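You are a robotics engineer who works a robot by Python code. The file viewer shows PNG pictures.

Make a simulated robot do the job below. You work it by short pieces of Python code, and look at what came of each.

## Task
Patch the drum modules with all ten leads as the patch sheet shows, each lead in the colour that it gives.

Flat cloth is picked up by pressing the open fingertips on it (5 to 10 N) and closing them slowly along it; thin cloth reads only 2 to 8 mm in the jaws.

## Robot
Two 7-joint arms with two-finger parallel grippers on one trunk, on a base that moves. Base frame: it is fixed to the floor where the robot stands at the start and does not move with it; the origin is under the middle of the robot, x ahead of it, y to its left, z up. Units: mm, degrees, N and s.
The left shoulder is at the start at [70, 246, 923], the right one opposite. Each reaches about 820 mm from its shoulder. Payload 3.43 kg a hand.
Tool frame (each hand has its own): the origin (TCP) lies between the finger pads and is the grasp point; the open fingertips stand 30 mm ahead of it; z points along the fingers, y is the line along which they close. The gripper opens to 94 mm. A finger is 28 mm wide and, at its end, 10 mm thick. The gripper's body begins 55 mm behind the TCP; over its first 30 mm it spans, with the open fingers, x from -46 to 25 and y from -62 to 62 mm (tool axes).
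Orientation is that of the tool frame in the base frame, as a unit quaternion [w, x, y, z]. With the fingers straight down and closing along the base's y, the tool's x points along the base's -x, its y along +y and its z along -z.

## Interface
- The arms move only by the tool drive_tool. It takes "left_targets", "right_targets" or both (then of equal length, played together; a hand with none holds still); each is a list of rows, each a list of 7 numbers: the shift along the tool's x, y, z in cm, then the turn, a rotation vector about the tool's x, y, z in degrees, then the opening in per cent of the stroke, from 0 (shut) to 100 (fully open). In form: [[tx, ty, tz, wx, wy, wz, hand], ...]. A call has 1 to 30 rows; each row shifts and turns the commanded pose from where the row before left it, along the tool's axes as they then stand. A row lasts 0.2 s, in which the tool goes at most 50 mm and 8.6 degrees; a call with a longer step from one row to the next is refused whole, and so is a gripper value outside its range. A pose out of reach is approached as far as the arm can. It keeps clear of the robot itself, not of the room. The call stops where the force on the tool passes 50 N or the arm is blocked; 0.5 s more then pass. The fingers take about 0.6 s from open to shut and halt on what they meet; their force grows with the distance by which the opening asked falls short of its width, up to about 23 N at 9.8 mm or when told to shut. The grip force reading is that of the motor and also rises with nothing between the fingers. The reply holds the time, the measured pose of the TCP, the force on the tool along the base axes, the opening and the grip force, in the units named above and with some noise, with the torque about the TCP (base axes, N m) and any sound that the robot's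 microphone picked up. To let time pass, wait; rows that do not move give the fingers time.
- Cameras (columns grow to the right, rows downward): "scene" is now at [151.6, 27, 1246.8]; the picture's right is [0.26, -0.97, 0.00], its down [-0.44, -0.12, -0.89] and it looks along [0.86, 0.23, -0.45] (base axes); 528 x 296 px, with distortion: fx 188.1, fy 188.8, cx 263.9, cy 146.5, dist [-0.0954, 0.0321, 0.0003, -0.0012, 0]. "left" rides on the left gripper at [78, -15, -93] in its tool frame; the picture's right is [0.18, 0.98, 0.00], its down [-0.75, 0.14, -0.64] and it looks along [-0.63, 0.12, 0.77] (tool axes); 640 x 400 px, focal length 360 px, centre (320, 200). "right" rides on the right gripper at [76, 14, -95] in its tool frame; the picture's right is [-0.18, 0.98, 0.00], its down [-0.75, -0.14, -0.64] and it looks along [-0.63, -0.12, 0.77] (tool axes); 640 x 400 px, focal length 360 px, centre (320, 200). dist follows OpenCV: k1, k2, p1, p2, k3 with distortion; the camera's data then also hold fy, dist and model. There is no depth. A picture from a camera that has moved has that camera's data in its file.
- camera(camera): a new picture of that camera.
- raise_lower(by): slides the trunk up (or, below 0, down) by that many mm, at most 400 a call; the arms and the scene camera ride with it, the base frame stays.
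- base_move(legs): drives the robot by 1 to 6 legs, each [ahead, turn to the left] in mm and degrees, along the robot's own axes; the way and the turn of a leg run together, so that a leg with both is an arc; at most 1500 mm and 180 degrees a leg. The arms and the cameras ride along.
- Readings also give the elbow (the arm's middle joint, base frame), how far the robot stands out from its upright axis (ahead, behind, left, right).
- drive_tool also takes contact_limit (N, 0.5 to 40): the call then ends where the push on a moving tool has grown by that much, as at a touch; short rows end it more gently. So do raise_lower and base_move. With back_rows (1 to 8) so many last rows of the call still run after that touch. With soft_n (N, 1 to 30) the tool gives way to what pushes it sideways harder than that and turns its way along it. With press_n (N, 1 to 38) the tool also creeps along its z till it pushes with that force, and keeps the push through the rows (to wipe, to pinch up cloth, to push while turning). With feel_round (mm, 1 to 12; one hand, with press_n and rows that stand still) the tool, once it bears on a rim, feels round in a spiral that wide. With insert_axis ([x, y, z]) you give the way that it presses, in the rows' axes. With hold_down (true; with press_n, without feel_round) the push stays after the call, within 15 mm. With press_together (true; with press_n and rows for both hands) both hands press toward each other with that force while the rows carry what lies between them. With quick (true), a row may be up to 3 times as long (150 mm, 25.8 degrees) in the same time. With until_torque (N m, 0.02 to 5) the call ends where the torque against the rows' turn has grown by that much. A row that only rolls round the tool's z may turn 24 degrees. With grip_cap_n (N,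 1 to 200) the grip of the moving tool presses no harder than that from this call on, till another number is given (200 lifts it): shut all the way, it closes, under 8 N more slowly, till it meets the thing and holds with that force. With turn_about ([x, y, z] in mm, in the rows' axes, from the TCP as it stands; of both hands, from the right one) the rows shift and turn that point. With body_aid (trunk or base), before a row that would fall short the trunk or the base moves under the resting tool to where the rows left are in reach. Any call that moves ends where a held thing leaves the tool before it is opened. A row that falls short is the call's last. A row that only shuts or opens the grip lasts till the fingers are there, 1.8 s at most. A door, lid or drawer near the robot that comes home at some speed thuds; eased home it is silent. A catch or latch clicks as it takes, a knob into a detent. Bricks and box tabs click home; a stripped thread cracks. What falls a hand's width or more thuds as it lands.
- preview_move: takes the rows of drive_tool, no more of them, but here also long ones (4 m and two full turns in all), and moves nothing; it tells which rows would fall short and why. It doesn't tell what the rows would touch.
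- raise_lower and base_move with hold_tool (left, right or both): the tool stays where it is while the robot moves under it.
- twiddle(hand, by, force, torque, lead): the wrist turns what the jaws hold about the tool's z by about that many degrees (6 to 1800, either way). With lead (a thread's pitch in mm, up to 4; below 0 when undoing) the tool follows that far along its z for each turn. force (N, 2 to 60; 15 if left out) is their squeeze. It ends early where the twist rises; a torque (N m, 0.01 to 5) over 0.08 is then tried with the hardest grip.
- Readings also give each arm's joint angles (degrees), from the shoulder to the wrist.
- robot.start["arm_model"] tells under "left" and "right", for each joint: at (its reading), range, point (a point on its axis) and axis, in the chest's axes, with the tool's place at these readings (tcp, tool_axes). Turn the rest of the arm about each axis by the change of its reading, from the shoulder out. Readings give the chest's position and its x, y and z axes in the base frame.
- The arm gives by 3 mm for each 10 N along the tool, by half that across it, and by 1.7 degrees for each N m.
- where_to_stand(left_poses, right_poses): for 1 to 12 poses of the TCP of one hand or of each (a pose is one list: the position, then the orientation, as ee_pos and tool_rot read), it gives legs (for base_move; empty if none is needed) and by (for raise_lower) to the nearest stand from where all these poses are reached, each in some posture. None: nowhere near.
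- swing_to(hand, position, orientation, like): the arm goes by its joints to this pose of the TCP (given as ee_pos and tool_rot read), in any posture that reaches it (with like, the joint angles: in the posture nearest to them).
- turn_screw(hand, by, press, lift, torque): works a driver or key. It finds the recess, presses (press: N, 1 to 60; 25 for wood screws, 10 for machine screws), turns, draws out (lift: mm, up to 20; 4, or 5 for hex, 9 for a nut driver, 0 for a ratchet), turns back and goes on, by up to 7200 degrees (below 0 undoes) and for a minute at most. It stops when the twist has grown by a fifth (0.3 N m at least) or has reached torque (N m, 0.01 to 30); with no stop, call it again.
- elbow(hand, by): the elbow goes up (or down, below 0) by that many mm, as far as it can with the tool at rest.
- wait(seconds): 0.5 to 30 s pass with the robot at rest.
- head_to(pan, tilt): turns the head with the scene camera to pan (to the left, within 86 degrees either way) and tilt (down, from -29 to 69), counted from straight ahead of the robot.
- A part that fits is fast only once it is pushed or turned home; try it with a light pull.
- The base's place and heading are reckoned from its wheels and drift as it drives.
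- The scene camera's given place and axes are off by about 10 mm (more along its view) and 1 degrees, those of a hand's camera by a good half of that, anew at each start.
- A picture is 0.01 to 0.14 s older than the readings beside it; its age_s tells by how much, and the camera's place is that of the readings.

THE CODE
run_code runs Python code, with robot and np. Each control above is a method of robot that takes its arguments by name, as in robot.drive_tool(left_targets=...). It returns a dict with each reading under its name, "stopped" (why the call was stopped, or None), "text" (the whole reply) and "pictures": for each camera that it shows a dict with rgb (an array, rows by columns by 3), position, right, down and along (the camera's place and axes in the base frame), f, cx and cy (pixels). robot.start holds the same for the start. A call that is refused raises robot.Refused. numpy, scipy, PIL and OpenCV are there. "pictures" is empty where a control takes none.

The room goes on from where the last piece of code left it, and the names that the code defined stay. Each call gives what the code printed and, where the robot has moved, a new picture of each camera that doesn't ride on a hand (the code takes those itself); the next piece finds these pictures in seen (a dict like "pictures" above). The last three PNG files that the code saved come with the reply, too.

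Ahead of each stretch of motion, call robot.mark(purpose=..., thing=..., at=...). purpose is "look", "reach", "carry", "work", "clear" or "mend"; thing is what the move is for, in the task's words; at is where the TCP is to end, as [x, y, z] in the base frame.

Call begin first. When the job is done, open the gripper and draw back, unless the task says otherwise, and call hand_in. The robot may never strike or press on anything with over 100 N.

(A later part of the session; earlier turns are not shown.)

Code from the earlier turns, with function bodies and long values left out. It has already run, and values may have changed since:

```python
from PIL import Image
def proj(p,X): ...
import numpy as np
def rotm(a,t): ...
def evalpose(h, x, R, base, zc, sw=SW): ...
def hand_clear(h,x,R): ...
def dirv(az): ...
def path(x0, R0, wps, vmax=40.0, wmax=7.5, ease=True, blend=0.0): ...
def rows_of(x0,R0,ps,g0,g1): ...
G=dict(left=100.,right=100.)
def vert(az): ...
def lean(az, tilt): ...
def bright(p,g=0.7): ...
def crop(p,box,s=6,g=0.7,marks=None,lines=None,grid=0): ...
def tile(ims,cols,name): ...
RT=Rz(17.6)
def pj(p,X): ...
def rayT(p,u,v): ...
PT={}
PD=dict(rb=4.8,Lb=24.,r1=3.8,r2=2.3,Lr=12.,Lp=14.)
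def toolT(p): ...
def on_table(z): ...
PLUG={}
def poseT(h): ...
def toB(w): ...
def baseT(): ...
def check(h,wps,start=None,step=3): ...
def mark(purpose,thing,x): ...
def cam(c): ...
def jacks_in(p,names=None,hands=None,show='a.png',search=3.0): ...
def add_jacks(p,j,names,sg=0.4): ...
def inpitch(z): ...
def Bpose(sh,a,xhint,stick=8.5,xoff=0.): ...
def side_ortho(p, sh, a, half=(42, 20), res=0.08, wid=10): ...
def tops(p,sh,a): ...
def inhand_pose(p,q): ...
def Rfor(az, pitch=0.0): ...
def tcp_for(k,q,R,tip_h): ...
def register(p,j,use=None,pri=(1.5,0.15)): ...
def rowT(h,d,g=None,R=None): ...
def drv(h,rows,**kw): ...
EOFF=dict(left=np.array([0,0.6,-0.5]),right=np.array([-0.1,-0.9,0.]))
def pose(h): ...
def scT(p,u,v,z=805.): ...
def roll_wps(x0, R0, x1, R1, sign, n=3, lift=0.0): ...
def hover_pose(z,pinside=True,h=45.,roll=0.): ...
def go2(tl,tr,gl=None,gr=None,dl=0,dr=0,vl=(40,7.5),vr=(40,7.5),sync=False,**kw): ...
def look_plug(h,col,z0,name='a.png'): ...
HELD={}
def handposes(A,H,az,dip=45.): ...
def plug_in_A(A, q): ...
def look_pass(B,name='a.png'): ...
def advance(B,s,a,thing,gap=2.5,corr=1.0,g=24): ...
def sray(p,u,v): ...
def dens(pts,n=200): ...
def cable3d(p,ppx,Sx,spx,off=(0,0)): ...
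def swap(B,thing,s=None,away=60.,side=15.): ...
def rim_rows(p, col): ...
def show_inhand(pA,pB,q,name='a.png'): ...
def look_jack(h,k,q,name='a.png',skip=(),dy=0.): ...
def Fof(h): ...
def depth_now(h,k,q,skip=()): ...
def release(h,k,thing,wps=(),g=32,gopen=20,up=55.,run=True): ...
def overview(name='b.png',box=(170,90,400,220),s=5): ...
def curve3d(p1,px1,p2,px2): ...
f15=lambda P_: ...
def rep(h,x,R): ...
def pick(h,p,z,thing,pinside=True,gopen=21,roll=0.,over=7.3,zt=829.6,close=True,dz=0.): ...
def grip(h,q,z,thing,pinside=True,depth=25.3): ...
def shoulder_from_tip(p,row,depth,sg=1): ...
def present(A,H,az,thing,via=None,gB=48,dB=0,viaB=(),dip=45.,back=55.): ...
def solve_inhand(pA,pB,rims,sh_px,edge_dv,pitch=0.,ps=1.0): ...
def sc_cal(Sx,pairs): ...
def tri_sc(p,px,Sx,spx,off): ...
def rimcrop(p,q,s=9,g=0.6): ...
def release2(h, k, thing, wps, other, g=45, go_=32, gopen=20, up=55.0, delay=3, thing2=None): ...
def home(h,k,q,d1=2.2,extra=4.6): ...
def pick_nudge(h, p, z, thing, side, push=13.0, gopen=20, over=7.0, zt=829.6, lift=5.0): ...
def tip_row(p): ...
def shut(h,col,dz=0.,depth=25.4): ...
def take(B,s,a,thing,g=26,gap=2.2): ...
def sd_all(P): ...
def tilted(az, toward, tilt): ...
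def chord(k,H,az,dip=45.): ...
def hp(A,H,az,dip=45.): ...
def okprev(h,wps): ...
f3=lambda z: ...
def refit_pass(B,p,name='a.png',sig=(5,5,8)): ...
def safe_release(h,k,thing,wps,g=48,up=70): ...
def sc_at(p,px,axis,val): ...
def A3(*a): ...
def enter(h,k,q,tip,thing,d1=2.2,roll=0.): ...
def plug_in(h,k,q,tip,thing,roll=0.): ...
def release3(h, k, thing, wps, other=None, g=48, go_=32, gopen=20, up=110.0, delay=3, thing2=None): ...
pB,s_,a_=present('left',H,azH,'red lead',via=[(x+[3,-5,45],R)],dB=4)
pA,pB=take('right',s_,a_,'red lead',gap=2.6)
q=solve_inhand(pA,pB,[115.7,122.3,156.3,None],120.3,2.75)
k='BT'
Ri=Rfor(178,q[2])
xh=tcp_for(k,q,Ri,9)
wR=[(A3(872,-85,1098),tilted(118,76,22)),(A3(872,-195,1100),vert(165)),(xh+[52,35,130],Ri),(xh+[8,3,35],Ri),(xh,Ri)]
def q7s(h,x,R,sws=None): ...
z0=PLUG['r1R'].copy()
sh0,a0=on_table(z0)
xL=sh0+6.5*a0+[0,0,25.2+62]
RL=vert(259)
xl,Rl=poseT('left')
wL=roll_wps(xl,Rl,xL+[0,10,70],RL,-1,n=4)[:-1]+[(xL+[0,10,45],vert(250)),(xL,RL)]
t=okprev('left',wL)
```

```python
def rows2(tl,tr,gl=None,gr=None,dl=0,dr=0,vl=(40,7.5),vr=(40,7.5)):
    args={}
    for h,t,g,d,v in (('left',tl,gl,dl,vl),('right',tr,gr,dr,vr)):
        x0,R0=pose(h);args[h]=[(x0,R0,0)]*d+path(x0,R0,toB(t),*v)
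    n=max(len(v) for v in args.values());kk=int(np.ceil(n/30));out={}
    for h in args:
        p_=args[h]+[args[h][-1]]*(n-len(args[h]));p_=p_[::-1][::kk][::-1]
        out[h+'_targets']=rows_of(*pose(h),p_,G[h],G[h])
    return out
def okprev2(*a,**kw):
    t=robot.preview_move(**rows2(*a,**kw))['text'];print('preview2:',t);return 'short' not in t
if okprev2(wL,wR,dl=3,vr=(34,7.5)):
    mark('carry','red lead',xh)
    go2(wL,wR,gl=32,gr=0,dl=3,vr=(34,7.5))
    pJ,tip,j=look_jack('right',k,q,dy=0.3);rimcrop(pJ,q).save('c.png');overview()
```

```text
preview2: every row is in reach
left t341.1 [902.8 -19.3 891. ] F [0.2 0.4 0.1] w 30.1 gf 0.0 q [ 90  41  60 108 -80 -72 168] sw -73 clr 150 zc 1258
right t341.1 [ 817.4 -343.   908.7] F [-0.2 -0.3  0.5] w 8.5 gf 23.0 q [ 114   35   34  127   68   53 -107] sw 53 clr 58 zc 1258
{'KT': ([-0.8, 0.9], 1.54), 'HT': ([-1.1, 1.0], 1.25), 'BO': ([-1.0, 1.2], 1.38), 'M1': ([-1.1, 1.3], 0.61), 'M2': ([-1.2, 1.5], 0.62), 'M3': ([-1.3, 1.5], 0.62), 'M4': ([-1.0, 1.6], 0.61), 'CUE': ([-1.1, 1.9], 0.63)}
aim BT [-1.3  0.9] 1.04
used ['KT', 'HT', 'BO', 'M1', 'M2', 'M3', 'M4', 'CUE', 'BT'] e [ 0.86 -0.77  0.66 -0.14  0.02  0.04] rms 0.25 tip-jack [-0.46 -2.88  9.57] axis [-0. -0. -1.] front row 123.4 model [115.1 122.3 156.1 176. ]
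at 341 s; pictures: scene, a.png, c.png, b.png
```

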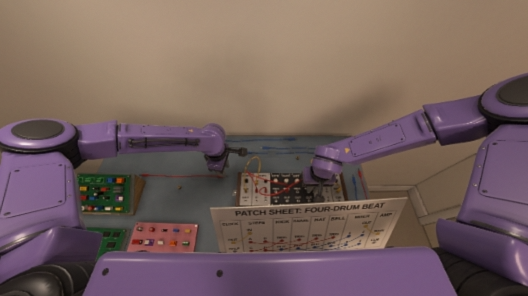

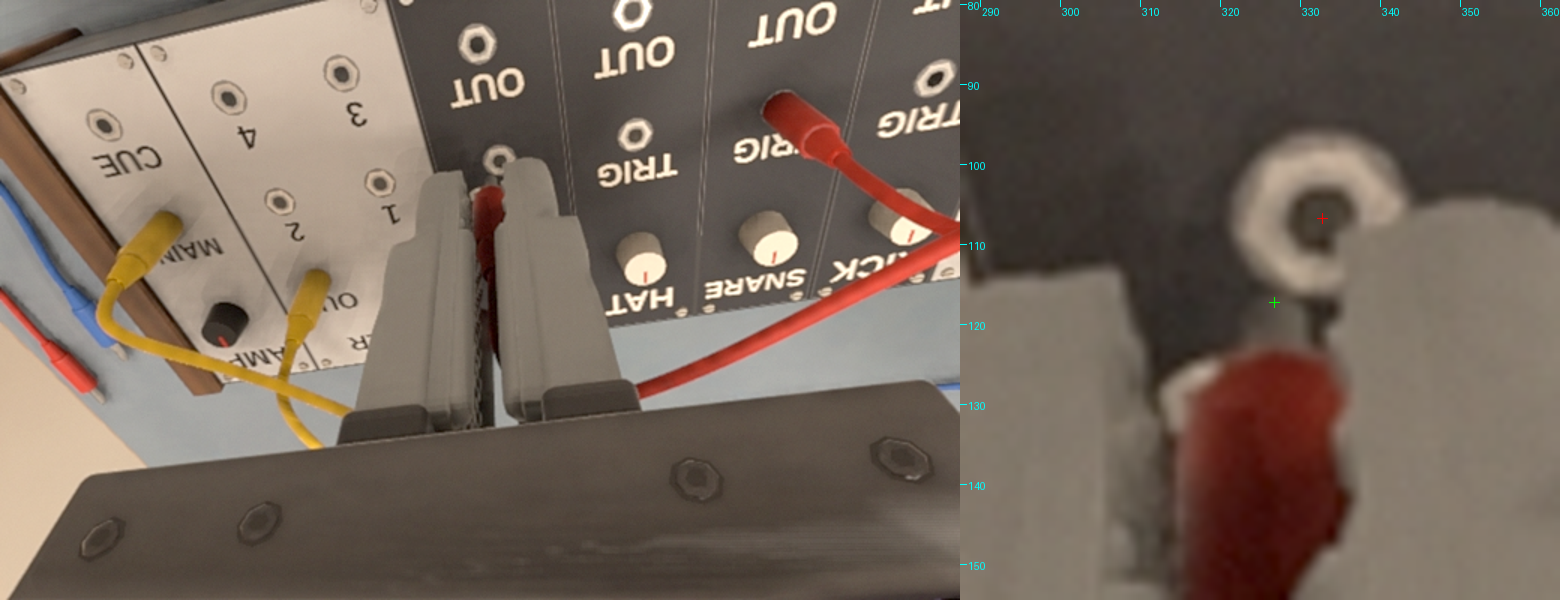

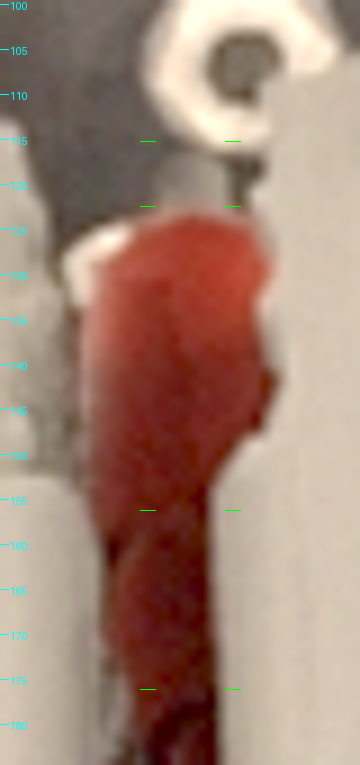

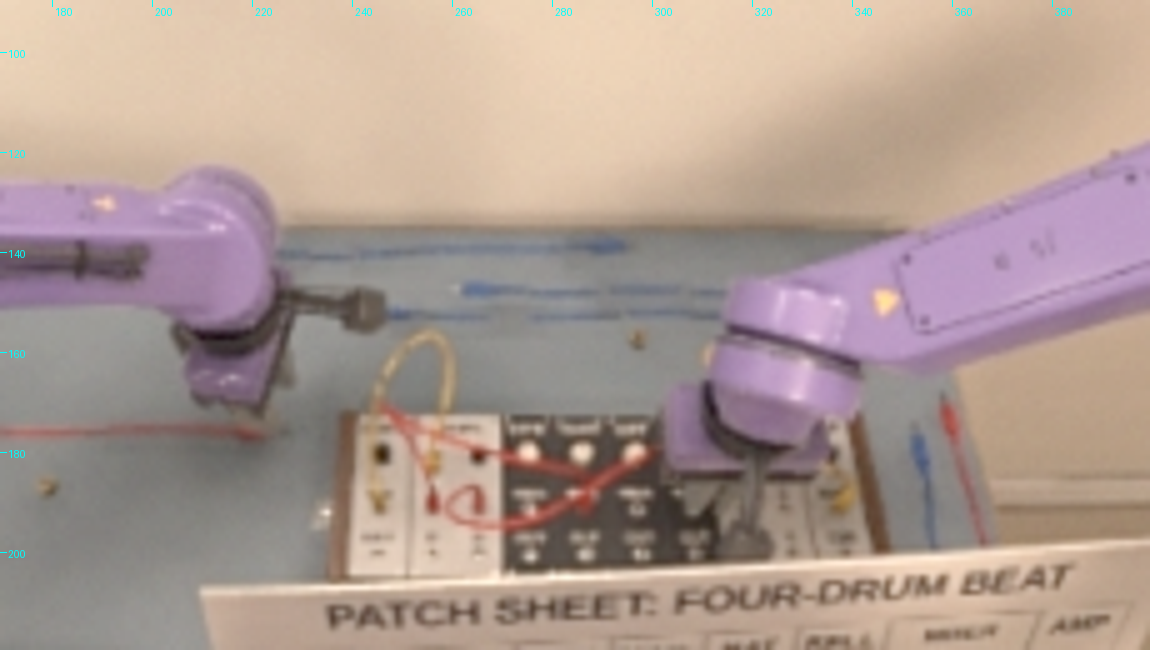

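```python
q=[q[0]-0.35,q[1],q[2]];tip2=tip+[0.3,0,0]
ok=plug_in('right',k,q,tip2,'red lead')
pP,zP=look_plug('left','r',z0)
```

```text
right t342.5 [ 819.1 -339.9  896.4] F [-1.1 -0.7  0.5] w 8.5 gf 22.6 q [ 112   34   34  126   67   52 -106] sw 53 clr 58 zc 1257
  mean F [-0.73  0.19  0.72]
  tip-jack [ 0.16 -0.35 -2.44] ['HT', 'HO', 'BO', 'M1', 'M2', 'M3', 'M4', 'CUE'] front row 123.2
right t344.2 [ 818.8 -340.4  885.1] F [-2.9 -2.6 13.5] w 8.5 gf 22.8 q [ 110   33   34  124   65   51 -104] sw 53 clr 59 zc 1257
   >> None ['heard: snap']
  mean F [-1.94 -2.2  13.2 ]
  tip-jack [  0.06  -0.34 -14.29] ['HT', 'HO', 'BO', 'M1', 'M2', 'M3', 'M4', 'CUE'] front row 123.5
HOME
plug [906.72 -10.38 -90.98] rms 0.106 moved [1.85 1.83 0.34]
at 344 s; pictures: scene, c.png, a.png
```

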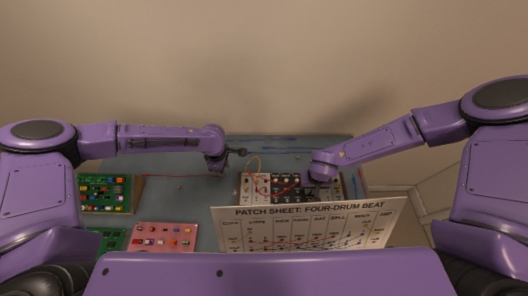

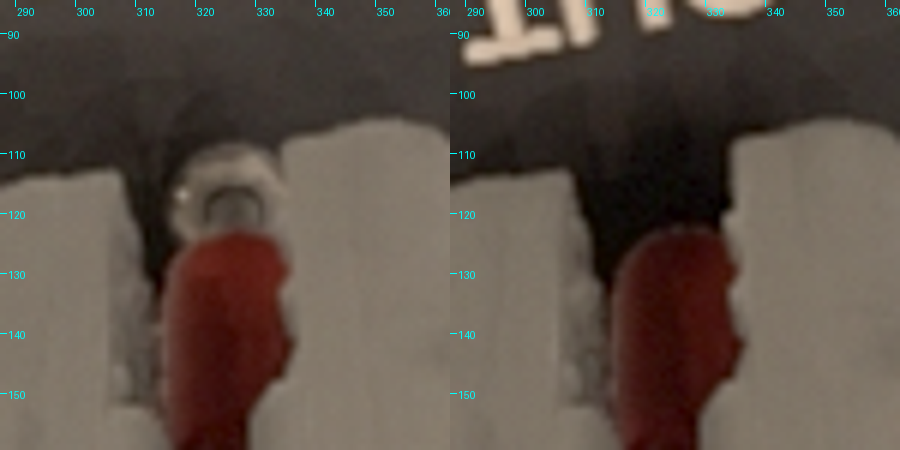

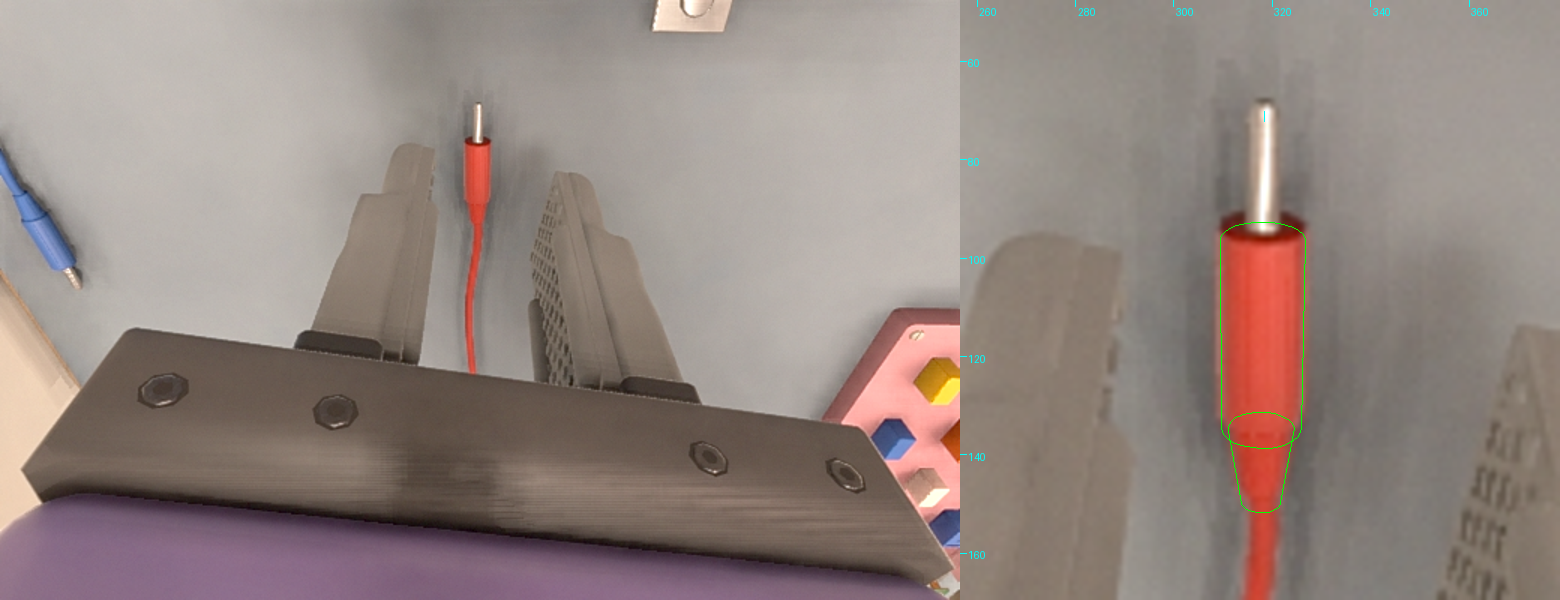

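```python
def pick(h,p,z,thing,pinside=True,gopen=21,roll=0.,over=7.3,zt=829.8,close=True,dz=0.,yaw=0.):
    sh,a=on_table(z);xt,Rt=toolT(p);xf,_=poseT(h)
    R=rotm(a,np.radians(roll))@vert(z[2]+yaw)
    low=(gopen*0.47+9)*abs(np.sin(np.radians(roll)))
    x=sh-over/2*a+(14-over/2)*R[:,0]-R[:,2]*(25.2+low)
    d=x-xt;d[2]=zt-30+low+30*np.cos(np.radians(roll))+dz-(xf[2]+EOFF[h][2])
    x1=xf+d;mark('reach',thing,x1)
    up=-R[:,2]
    ps_=path(xf,Rt,[(x1+up*16,R)],22,7.5,ease=False)+[(x1+up*6,R,1),(x1+up*1.5,R,1),(x1,R,1)]
    rows=rows_of(xf,Rt,ps_,G[h],gopen)+[[0,0,0,0,0,0,gopen]]
    r=drv(h,rows);q_=cam(h)
    if not close or Fof(h)[2]>8 or 'reach' in r['text']:
        crop(q_,(255,70,395,230),4,grid=20).save('a.png');print('NOT CLOSED');return q_
    return grip(h,q_,z,thing,pinside,depth=25.6+low)
H=A3(960,75,1160);azH=88
a,(xA,RA),(xB,RB)=hp('left',H,azH)
xr,Rr=poseT('right');w0=(xr+[4,0,150],Rr)
wR=[(xr+[0,0,60],Rr),w0]+roll_wps(*w0,A3(925,-215,1225),RB,+1,n=3,lift=25)
print(min(hand_clear('right',x,R) for x,R,_ in path(xr,Rr,wR)))
r=release3('right','BT','red lead',wR)
if r:
    pP,zP=look_plug('left','r',zP);zP2=zP+np.r_[dirv(zP[2])[:2]*0.8,0]
    c=pick('left',pP,zP2,'red lead',gopen=23,over=7.0,yaw=-12)
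    tip_row(c).save('c.png');ps=overview()
```

```text
17.523720046203557
right preview: every row is in reach
right t349.2 [ 924.2 -215.2 1224.5] F [-0.5 -0.9 -0.2] w 45.1 gf 0.1 q [128  48  64 112 130  55 -59] sw 70 clr 111 zc 1257
plug [905.35 -12.05 -91.17] rms 0.111 moved [-1.37 -1.67 -0.19]
left t350.8 [904.3 -19.  830.3] F [ 0.1 -0.3 -0.2] w 21.4 gf 0.0 q [ 83  37  58 101 -86 -66 165] sw -72 clr 127 zc 1259
in hand [-9.63  0.47 25.6 ] axis [ 0.98 -0.2  -0.  ] rms 0.158
left t351.6 [903.8 -18.1 831.5] F [-0.   0.2  0.1] w 8.9 gf 23.0 q [ 83  37  58 101 -86 -66 164] sw -72 clr 128 zc 1259
at 352 s; pictures: scene, a.png, c.png, b.png
```

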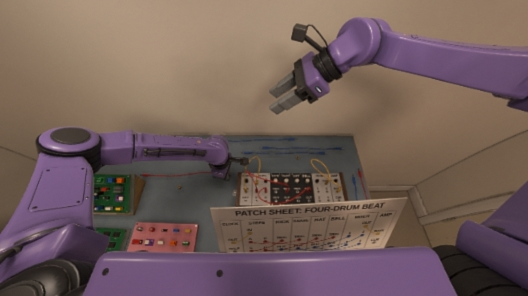

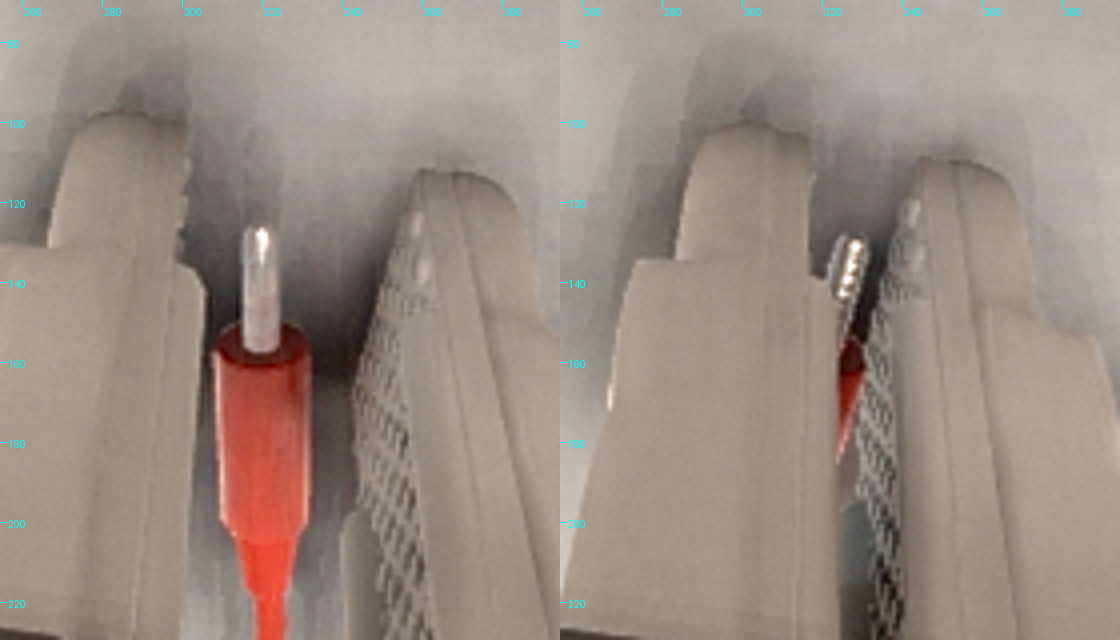

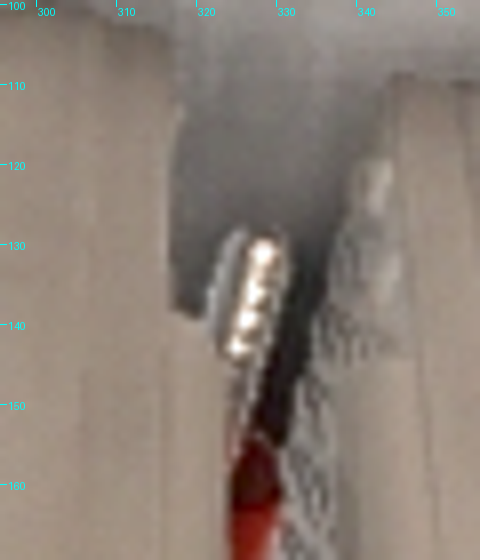

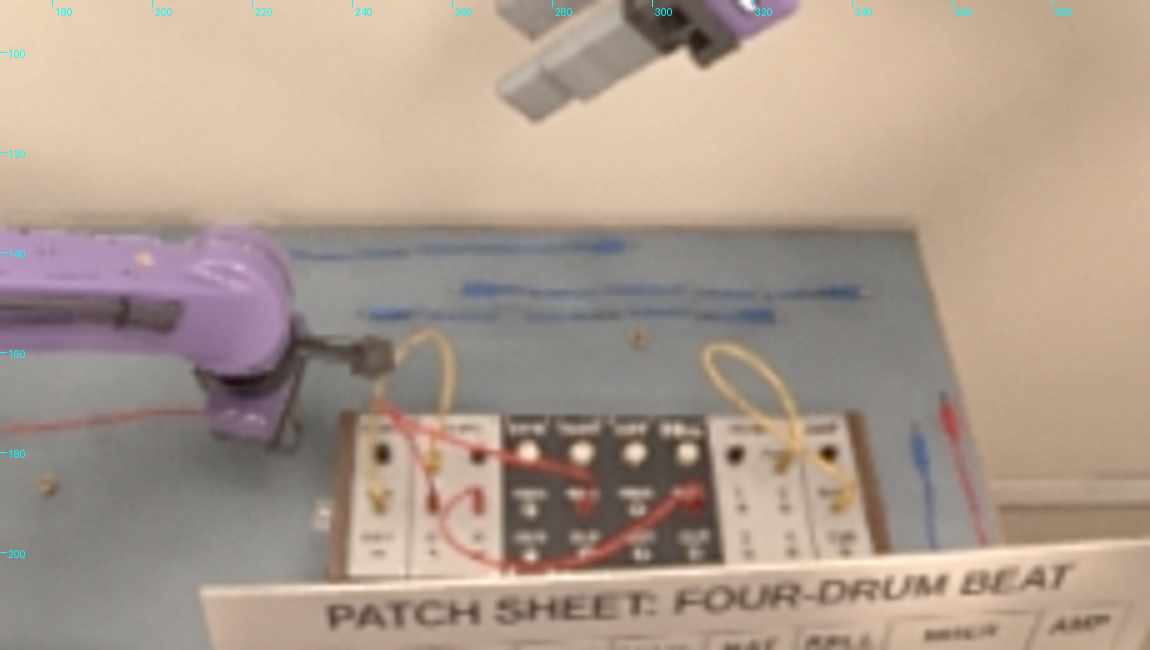

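```python
HELD['left']['s']=np.array([shoulder_from_tip(c,127.7,26.0),0,26.0]);print(HELD['left'])
x,R=poseT('left')
a,n,(xA,RA),(xB,RB)=handposes('left',H,azH)
w1=(x+[4,8,60],R);w2=(A3(930,25,1030),vert(232))
wL=[w1,w2]+roll_wps(*w2,xA,RA,+1,n=4,lift=35)
wR=[(xB-110*a+[-10,-25,-5],RB),(xB-55*a,RB)]
print([np.round(w[0]).tolist() for w in wL],[round(np.degrees(np.arctan2(w[1][1,0],w[1][0,0]))) for w in wL],min(hand_clear('left',x_,R_) for x_,R_,_ in path(x,R,wL)))
n_=len(path(x,R,wL,32,7.5));print(n_)
if okprev2(wL,wR,dr=n_-5,vl=(32,7.5)):
    mark('carry','red lead',xA);go2(wL,wR,gl=0,gr=48,dr=n_-5,vl=(32,7.5))
    pB,s_,a_=look_pass('right')
```

```text
{'s': array([-7.95,  0.  , 26.  ]), 'sg': 1, 'col': 'r'}
[[908.0, -10.0, 891.0], [930.0, 25.0, 1030.0], [938.0, 43.0, 1090.0], [945.0, 62.0, 1136.0], [953.0, 80.0, 1162.0], [961.0, 99.0, 1173.0]] [-103, -128, -164, 161, 129, 88] 68.1867065620386
28
preview2: every row is in reach
left t358.2 [ 958.6   99.4 1172. ] F [-0.3 -0.3 -0.4] w 8.8 gf 22.6 q [ 92  74  95  97 -18 -96 -40] sw -94 clr 98 zc 1257
right t358.2 [ 957.2    5.6 1227.4] F [-0.  -0.1  0.5] w 45.1 gf 0.0 q [121   6  70  80 135  48 -47] sw 58 clr 101 zc 1257
offset [-0.08 -0.32] rms 0.071 in taker [ 2.08 -1.65 98.68] [-0.    0.01  1.  ]
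at 359 s; pictures: scene, a.png
```

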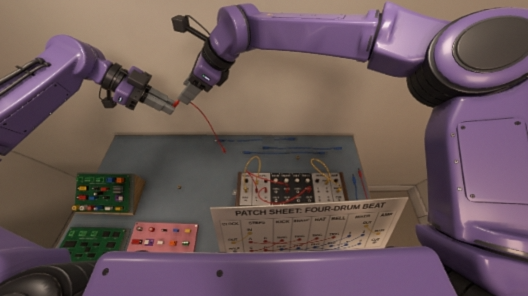

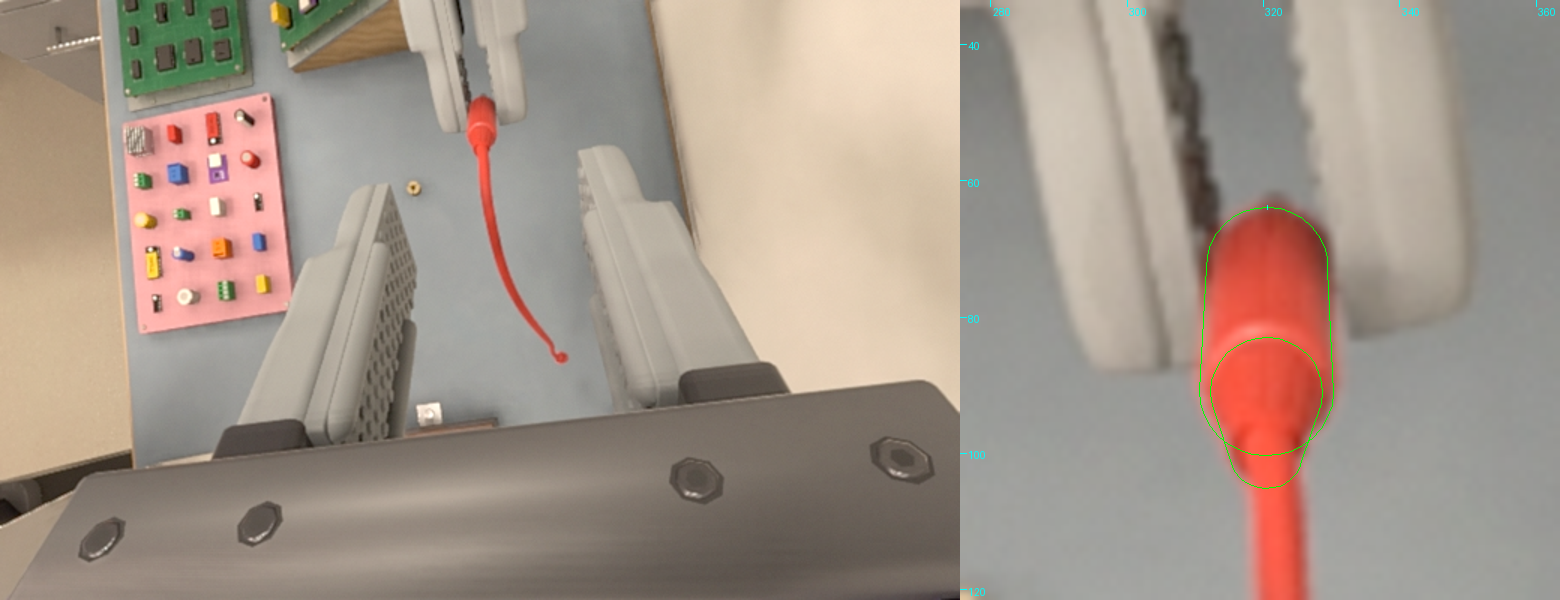

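```python
pA,pB=take('right',s_,a_,'red lead',gap=3.6)
ps=cam('scene')
```

```text
right t361.1 [ 958.7   51.8 1186.4] F [-1.   0.   0.5] w 24.3 gf 0.1 q [116  -3  69  73 133  44 -45] sw 57 clr 91 zc 1256
offset [ 0.32 -0.14] rms 0.126 in taker [-0.59 -0.95 37.65] [-0. -0.  1.]
right t362.4 [ 956.5   51.4 1185.9] F [-0.7 -1.2  1.9] w 8.7 gf 23.5 q [116  -3  69  73 133  44 -45] sw 57 clr 91 zc 1256
left t364.4 [ 962.   152.2 1203.8] F [ 0.   1.1 -0.3] w 29.5 gf 0.0 q [  96   75   95   90  -10 -108  -38] sw -96 clr 96 zc 1256
right t364.4 [ 956.5   51.5 1185.4] F [-0.4 -0.8 -0.6] w 8.7 gf 22.8 q [116  -3  69  73 133  44 -45] sw 57 clr 91 zc 1256
(np.float64(123.83093741720577), 326)
A finger marks [[293.9998197199828, 141.2450873022105], [326.1820887862277, 146.6873017912814], [296.66392283705625, 117.72700013823908], [325.6714257567228, 122.86310354889943]] A shoulder [313.99 115.19] B rims [112.19 119.41 153.16 173.07]
at 364 s; pictures: scene, b.png, a.png
```

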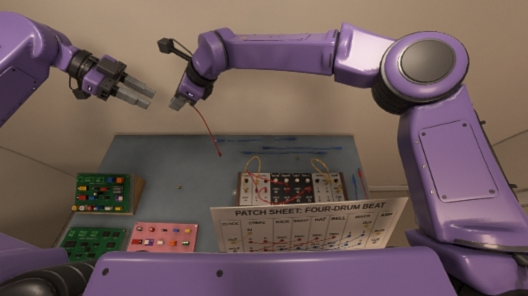

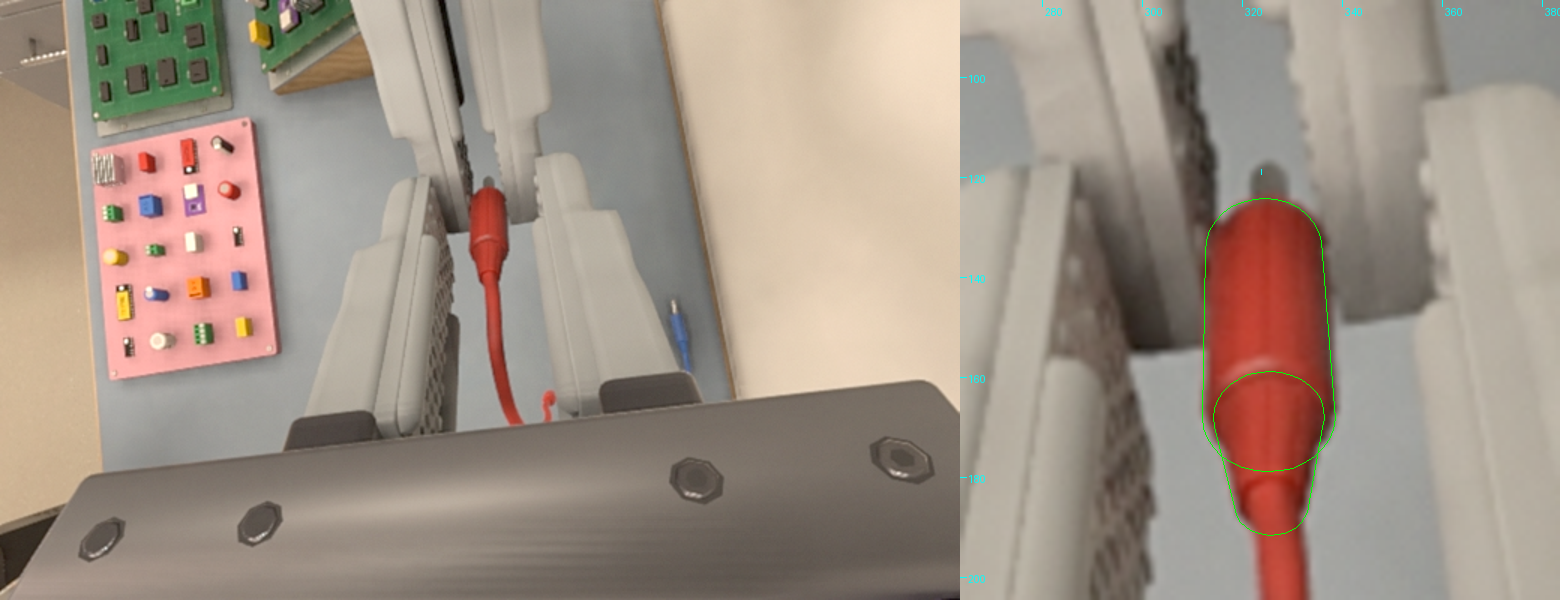

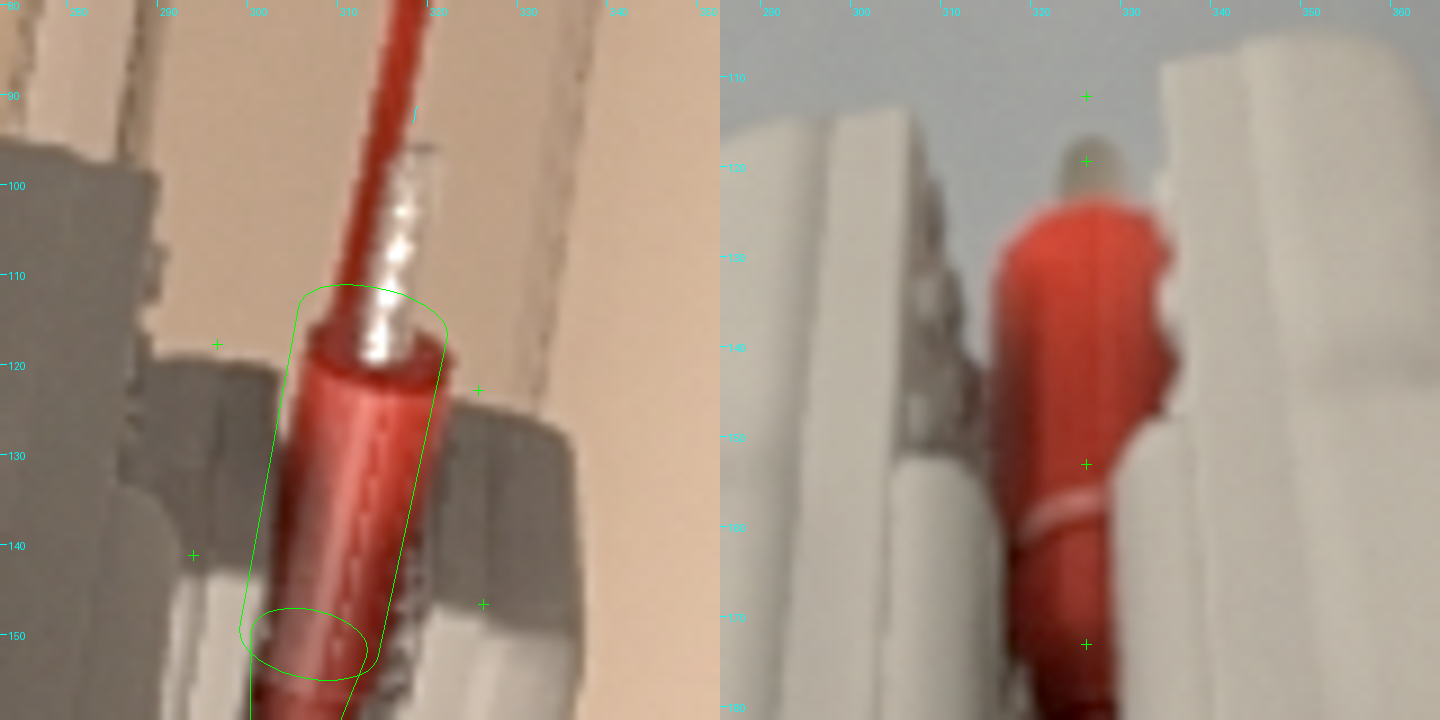

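```python
q=solve_inhand(pA,pB,[116.4,123.7,158.3,None],118.6,1.6)
c0=pj(pA,PT['B'])[0].astype(int);print(c0)
tile([Image.fromarray(bright(pA)).resize((960,600)),crop(ps,(230,160,350,210),8,grid=10)],1,'a.png')
```

```text
in hand [-1.07 38.82 -0.09] res [-0.33  0.23 -0.14  0.01 -0.09]
[231 -64]
at 364 s; pictures: a.png
```

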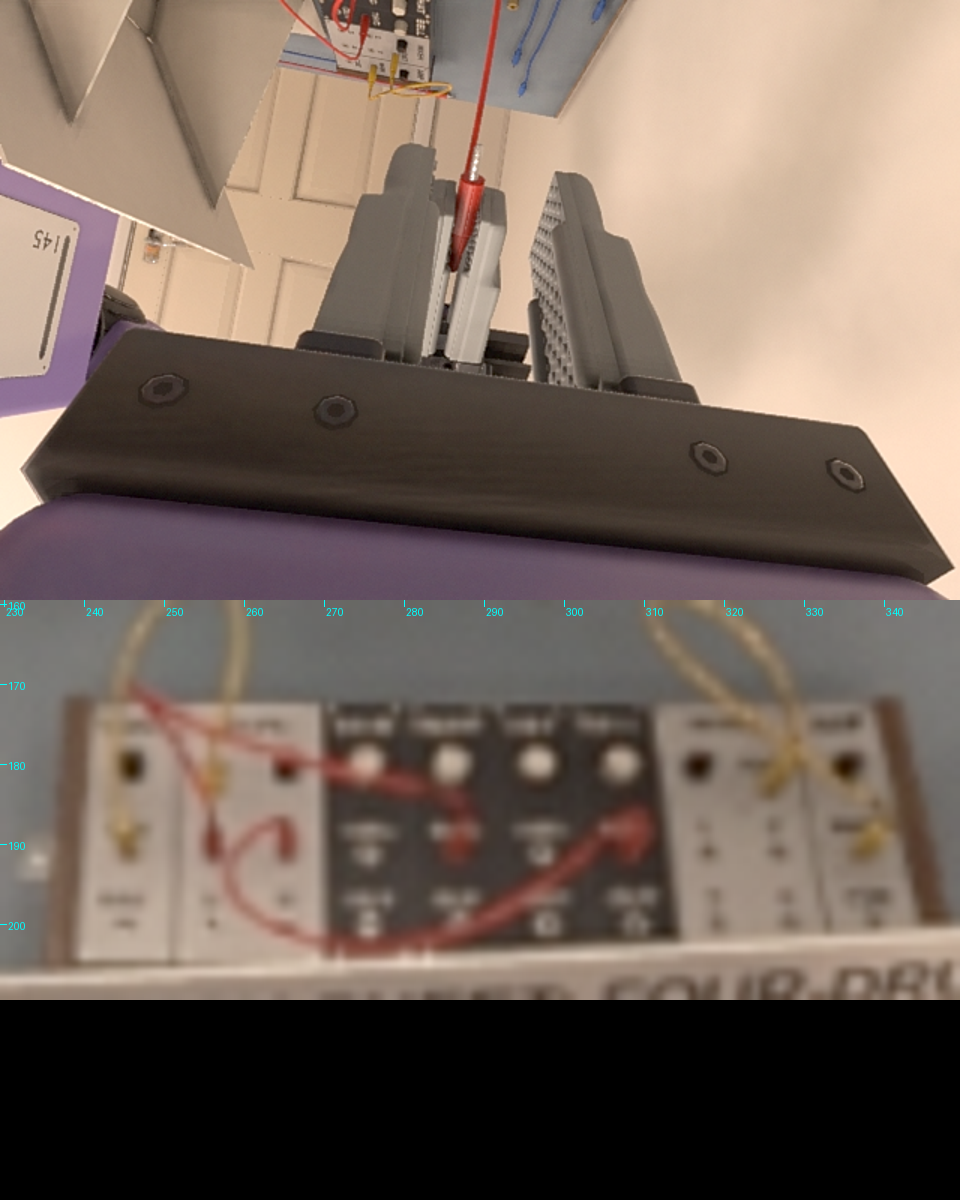

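```python
def match(pa,pxs,pS,curve):
    C=np.array(curve,float);t=np.linspace(0,len(C)-1,200);C=np.stack([np.interp(t,np.arange(len(C)),C[:,i]) for i in (0,1)],1)
    for px in pxs:
        o,d=rayT(pa,*px);X=o+d*np.arange(80,900,1.)[:,None];X=X[(X[:,2]>800)&(X[:,0]>650)]
        U=proj(pS,X@RT.T) if pS['c']=='scene' else pj(pS,X)
        D=np.linalg.norm(U[:,None]-C[None],axis=2).min(1);i=D.argmin();print(px,np.round(X[i]),round(D[i],1),np.round(U[i],1))
cv_=[(265,187),(260,189),(258,194),(260,199),(267,202),(276,202.8),(286,201),(295,196),(303,190),(309,186)]
crop(pA,(170,0,310,75),8,grid=10).save('a.png')
match(pA,[(187,0),(198,11),(210,23),(222,33),(234,38)],ps,cv_)
```

```text
(187, 0) [ 789. -159.  958.] 0.1 [259.1 191. ]
(198, 11) [ 772. -253.  915.] 0.1 [287.7 200. ]
(210, 23) [ 785. -278.  916.] 0.1 [295. 196.]
(222, 33) [ 800. -300.  917.] 0.2 [301.3 191.5]
(234, 38) [ 816. -321.  911.] 0.1 [306.6 187.7]
at 364 s; pictures: a.png
```

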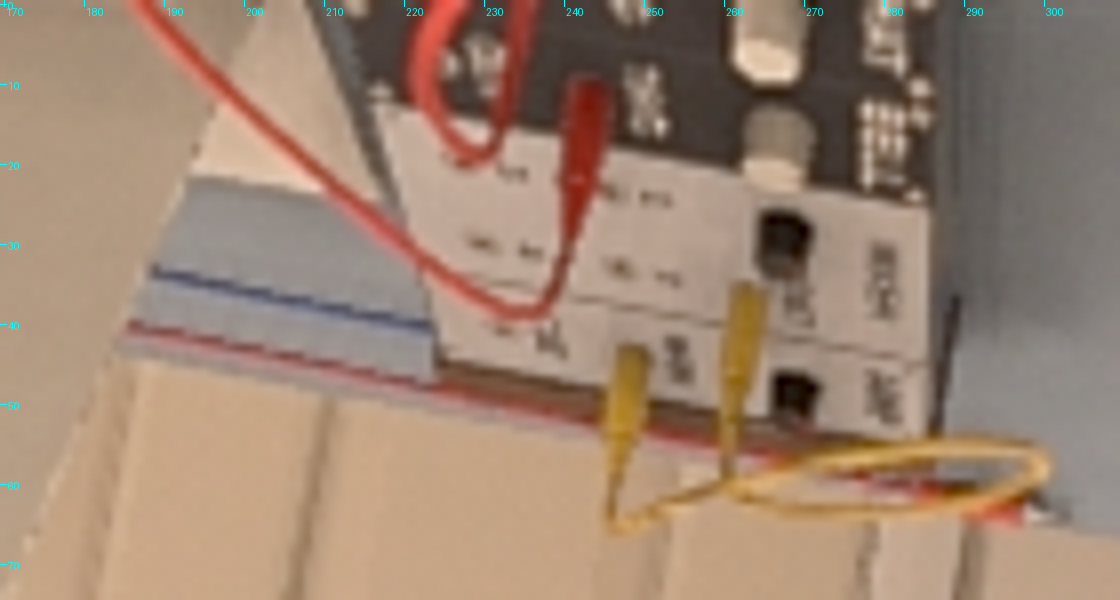

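```python
k='C';Ri=Rfor(238,q[2]);xh=tcp_for(k,q,Ri,9);print(xh)
wR=[(A3(938,45,1180),tilted(150,88,22)),(A3(908,30,1150),tilted(205,100,8)),(A3(882,15,1105),tilted(236,130,8)),(A3(835,-55,1040),tilted(238,170,8)),(A3(800,-115,985),tilted(238,190,5)),(xh+[0,8,36],tilted(238,190,2)),(xh,Ri)]
check('right',wR,step=2)
wL=[(A3(950,240,1150),lean(80,-35)),(A3(955,225,985),lean(70,-12))]
okprev2(wL,wR,vr=(28,7.5))
print(q7s('right',xh,Ri),'|',q7s('right',xh-[0,0,23],Ri))
```

```text
[ 788.54 -145.    907.67]
0 [ 955.   51. 1185.] hand 102 swivel ik (6, 120) clear (6, 120) maxc 113
2 [ 951.   50. 1184.] hand 97 swivel ik (12, 120) clear (12, 120) maxc 110
4 [ 947.   48. 1183.] hand 96 swivel ik (12, 120) clear (12, 120) maxc 111
6 [ 943.   47. 1181.] hand 101 swivel ik (18, 120) clear (18, 120) maxc 113
8 [ 939.   45. 1180.] hand 112 swivel ik (24, 120) clear (24, 120) maxc 112
10 [ 932.   42. 1174.] hand 123 swivel ik (24, 120) clear (24, 120) maxc 111
12 [ 924.   38. 1166.] hand 127 swivel ik (30, 120) clear (30, 120) maxc 109
14 [ 916.   34. 1158.] hand 134 swivel ik (30, 120) clear (30, 120) maxc 109
16 [ 909.   30. 1151.] hand 145 swivel ik (36, 120) clear (36, 120) maxc 106
18 [ 897.   23. 1130.] hand 133 swivel ik (30, 120) clear (30, 120) maxc 109
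20 [ 884.   16. 1109.] hand 124 swivel ik (30, 120) clear (30, 114) maxc 108
22 [ 854.  -27. 1066.] hand 89 swivel ik (24, 120) clear (24, 102) maxc 111
24 [ 821.  -80. 1017.] hand 56 swivel ik (18, 120) clear (18, 96) maxc 104
26 [ 794. -127.  962.] hand 47 swivel ik (18, 120) clear (18, 90) maxc 54
28 [ 789. -145.  908.] hand 35 swivel ik (24, 120) clear (24, 84) maxc 50
preview2: right hand would fall short: row 10, 11, 12, 13 (row 10: joint 7 at its end (1 is at the shoulder); short by 7.0 mm and 5.0 degrees; another posture of the arm reaches the last pose; with body_aid the robot looks for a place from which the rows are in reach)
24:-152(c40 m3) 42:-146(c46 m15) 59:-149(c50 m22) 78:-157(c29 m14) | 24:-149(c44 m1) 42:-144(c51 m13) 59:-148(c53 m23) 78:-156(c23 m15)
at 364 s; pictures: scene
```

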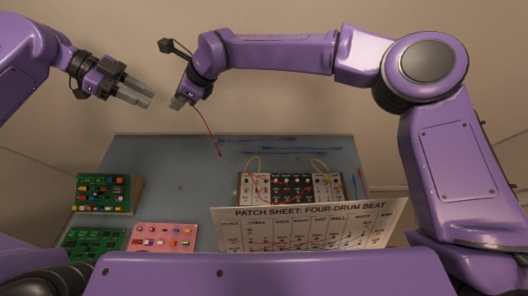

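```python
Ri=Rfor(234,q[2]);xh=tcp_for(k,q,Ri,9)
wR=[(A3(936,48,1180),tilted(140,88,22)),(A3(900,40,1150),tilted(185,100,8)),(A3(872,28,1105),tilted(205,130,8)),(A3(833,-50,1040),tilted(218,170,8)),(A3(802,-113,985),tilted(228,190,5)),(xh+[0,8,36],tilted(232,190,2)),(xh,Ri)]
x,R=poseT('right');cl=min(hand_clear('right',x_,R_) for x_,R_,_ in path(x,R,wR));print(cl)
if okprev2(wL,wR,vr=(28,7.5)) and cl>25:
    mark('carry','red lead',xh)
    go2(wL,wR,gl=32,gr=0,vr=(28,7.5))
    pJ,tip,j=look_jack('right',k,q,dy=0.35);rimcrop(pJ,q).save('c.png');overview()
```

```text
36.57713460573264
preview2: every row is in reach
left t370.4 [954.2 224.2 984.1] F [ 0.1 -0.9 -0.3] w 29.5 gf 0.0 q [ 77  74  91  92 -53 -95 -64] sw -86 clr 96 zc 1258
right t370.4 [ 788.3 -145.3  908.8] F [0.  1.1 0. ] w 8.7 gf 22.8 q [ 108   -2   50  111   81   54 -144] sw 51 clr 51 zc 1258
{'D': ([-0.9, 0.4], 0.76), 'KT': ([-1.1, 1.0], 1.05)}
aim C [-0.5  0.7] 0.95
used ['D', 'KT', 'C'] e [ 0.31 -0.57  1.1  -0.09 -0.04  0.01] rms 0.43 tip-jack [-0.01 -0.7  11.93] axis [ 0. -0. -1.] front row 124.6 model [116.1 123.6 158.1 178.3]
at 371 s; pictures: scene, a.png, c.png, b.png
```

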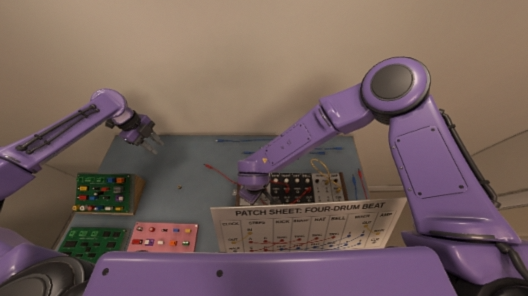

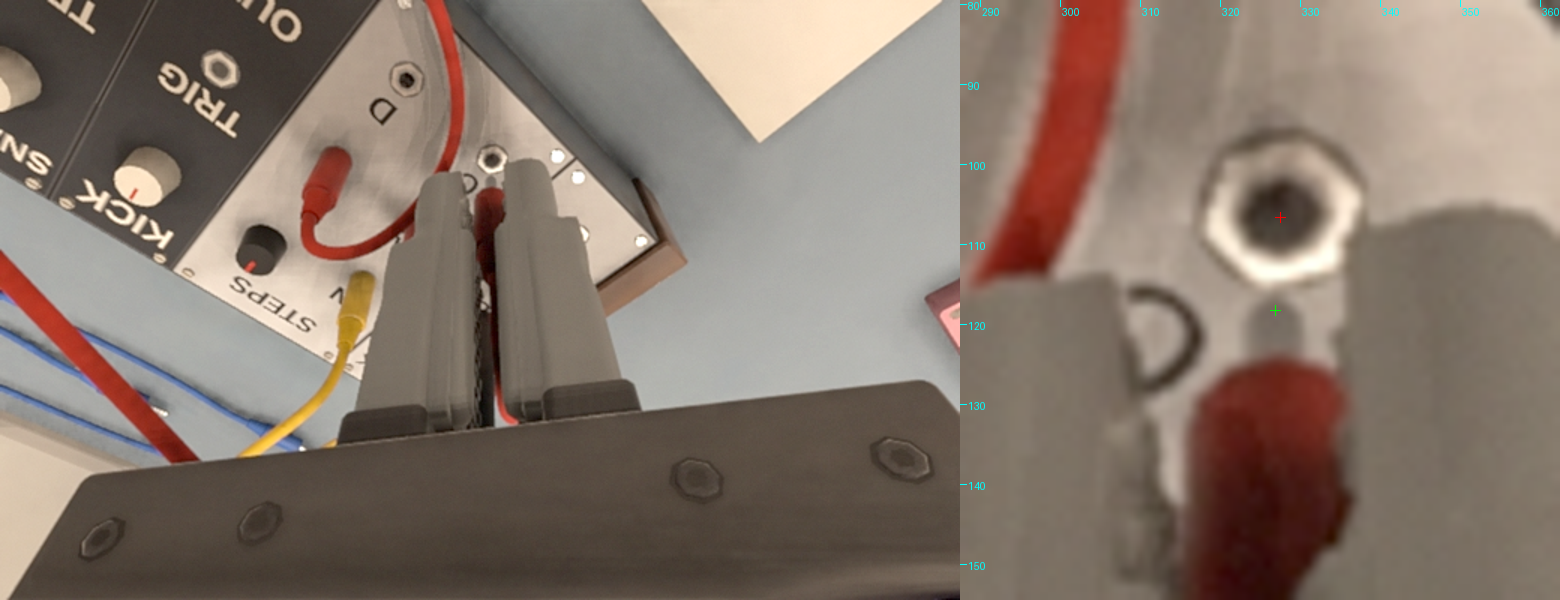

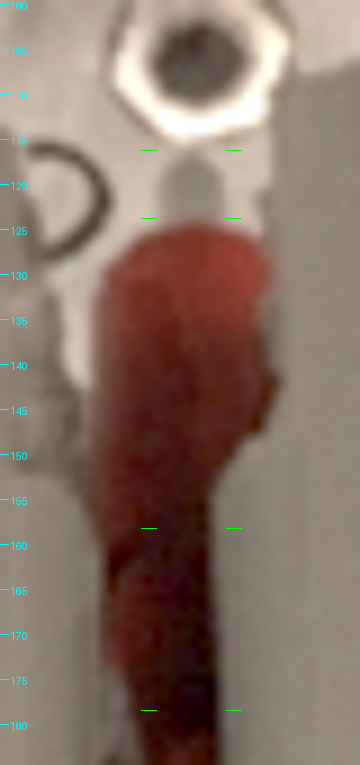

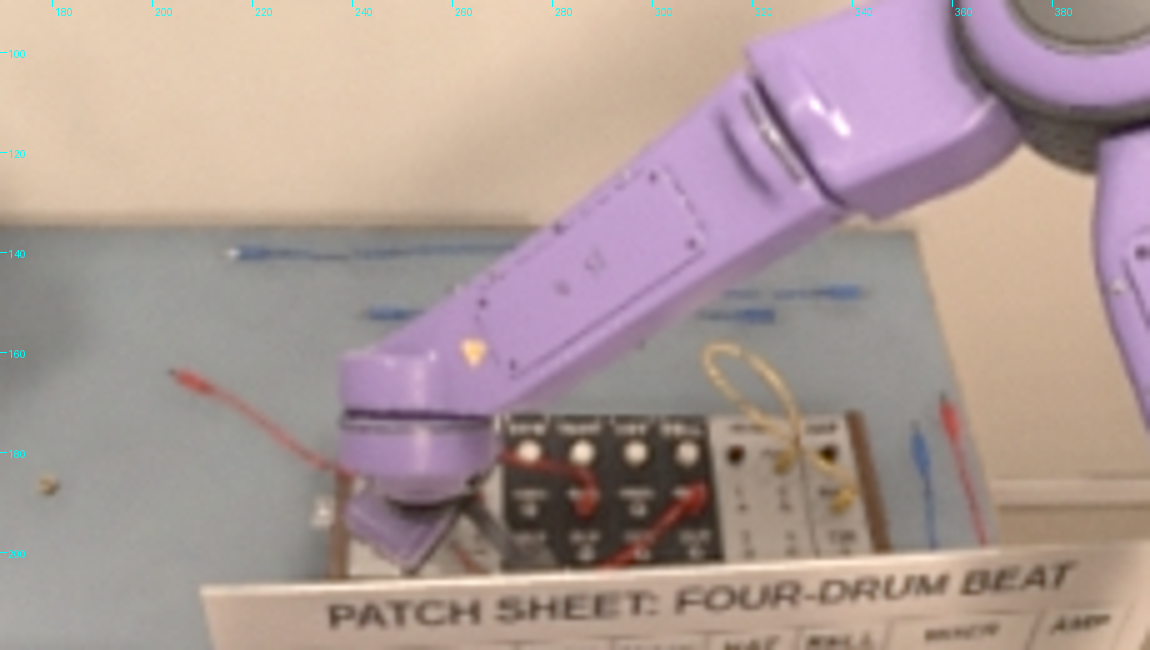

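```python
q=[q[0]-0.3,q[1],q[2]]
def aim_direct(p,k,q,j,dy=0.3):
    s,a=inhand_pose(p,q);s=s+toolT(p)[1][:,1]*dy;return s+a*PD['Lp']-j[k][0]
td=aim_direct(pJ,k,q,j,0.35);tr=tip-0.3*toolT(pJ)[1][:,0];print(td,tr)
tip2=(td+tr)/2
ok=plug_in('right',k,q,tip2,'red lead')
```

```text
[ 0.27 -0.38 10.88] [ 0.16 -0.46 11.93]
right t372.2 [ 788.7 -145.2  894.8] F [-2.2  1.7  1.8] w 8.7 gf 23.3 q [ 106   -3   48  110   80   53 -143] sw 51 clr 54 zc 1257
  mean F [-1.54  1.7   1.94]
  tip-jack [-0.77 -0.66 -1.64] ['D', 'KT'] front row 124.4
right t373.9 [ 787.6 -145.7  883.2] F [-1.6 -1.2 19.3] w 8.7 gf 22.8 q [ 105   -4   47  108   78   52 -142] sw 51 clr 56 zc 1260
   >> None ['heard: snap']
  mean F [-1.18  0.04 19.6 ]
  tip-jack [ -1.48  -0.47 -11.35] ['D', 'KT'] front row 124.6
HOME
at 374 s; pictures: scene, c.png
```

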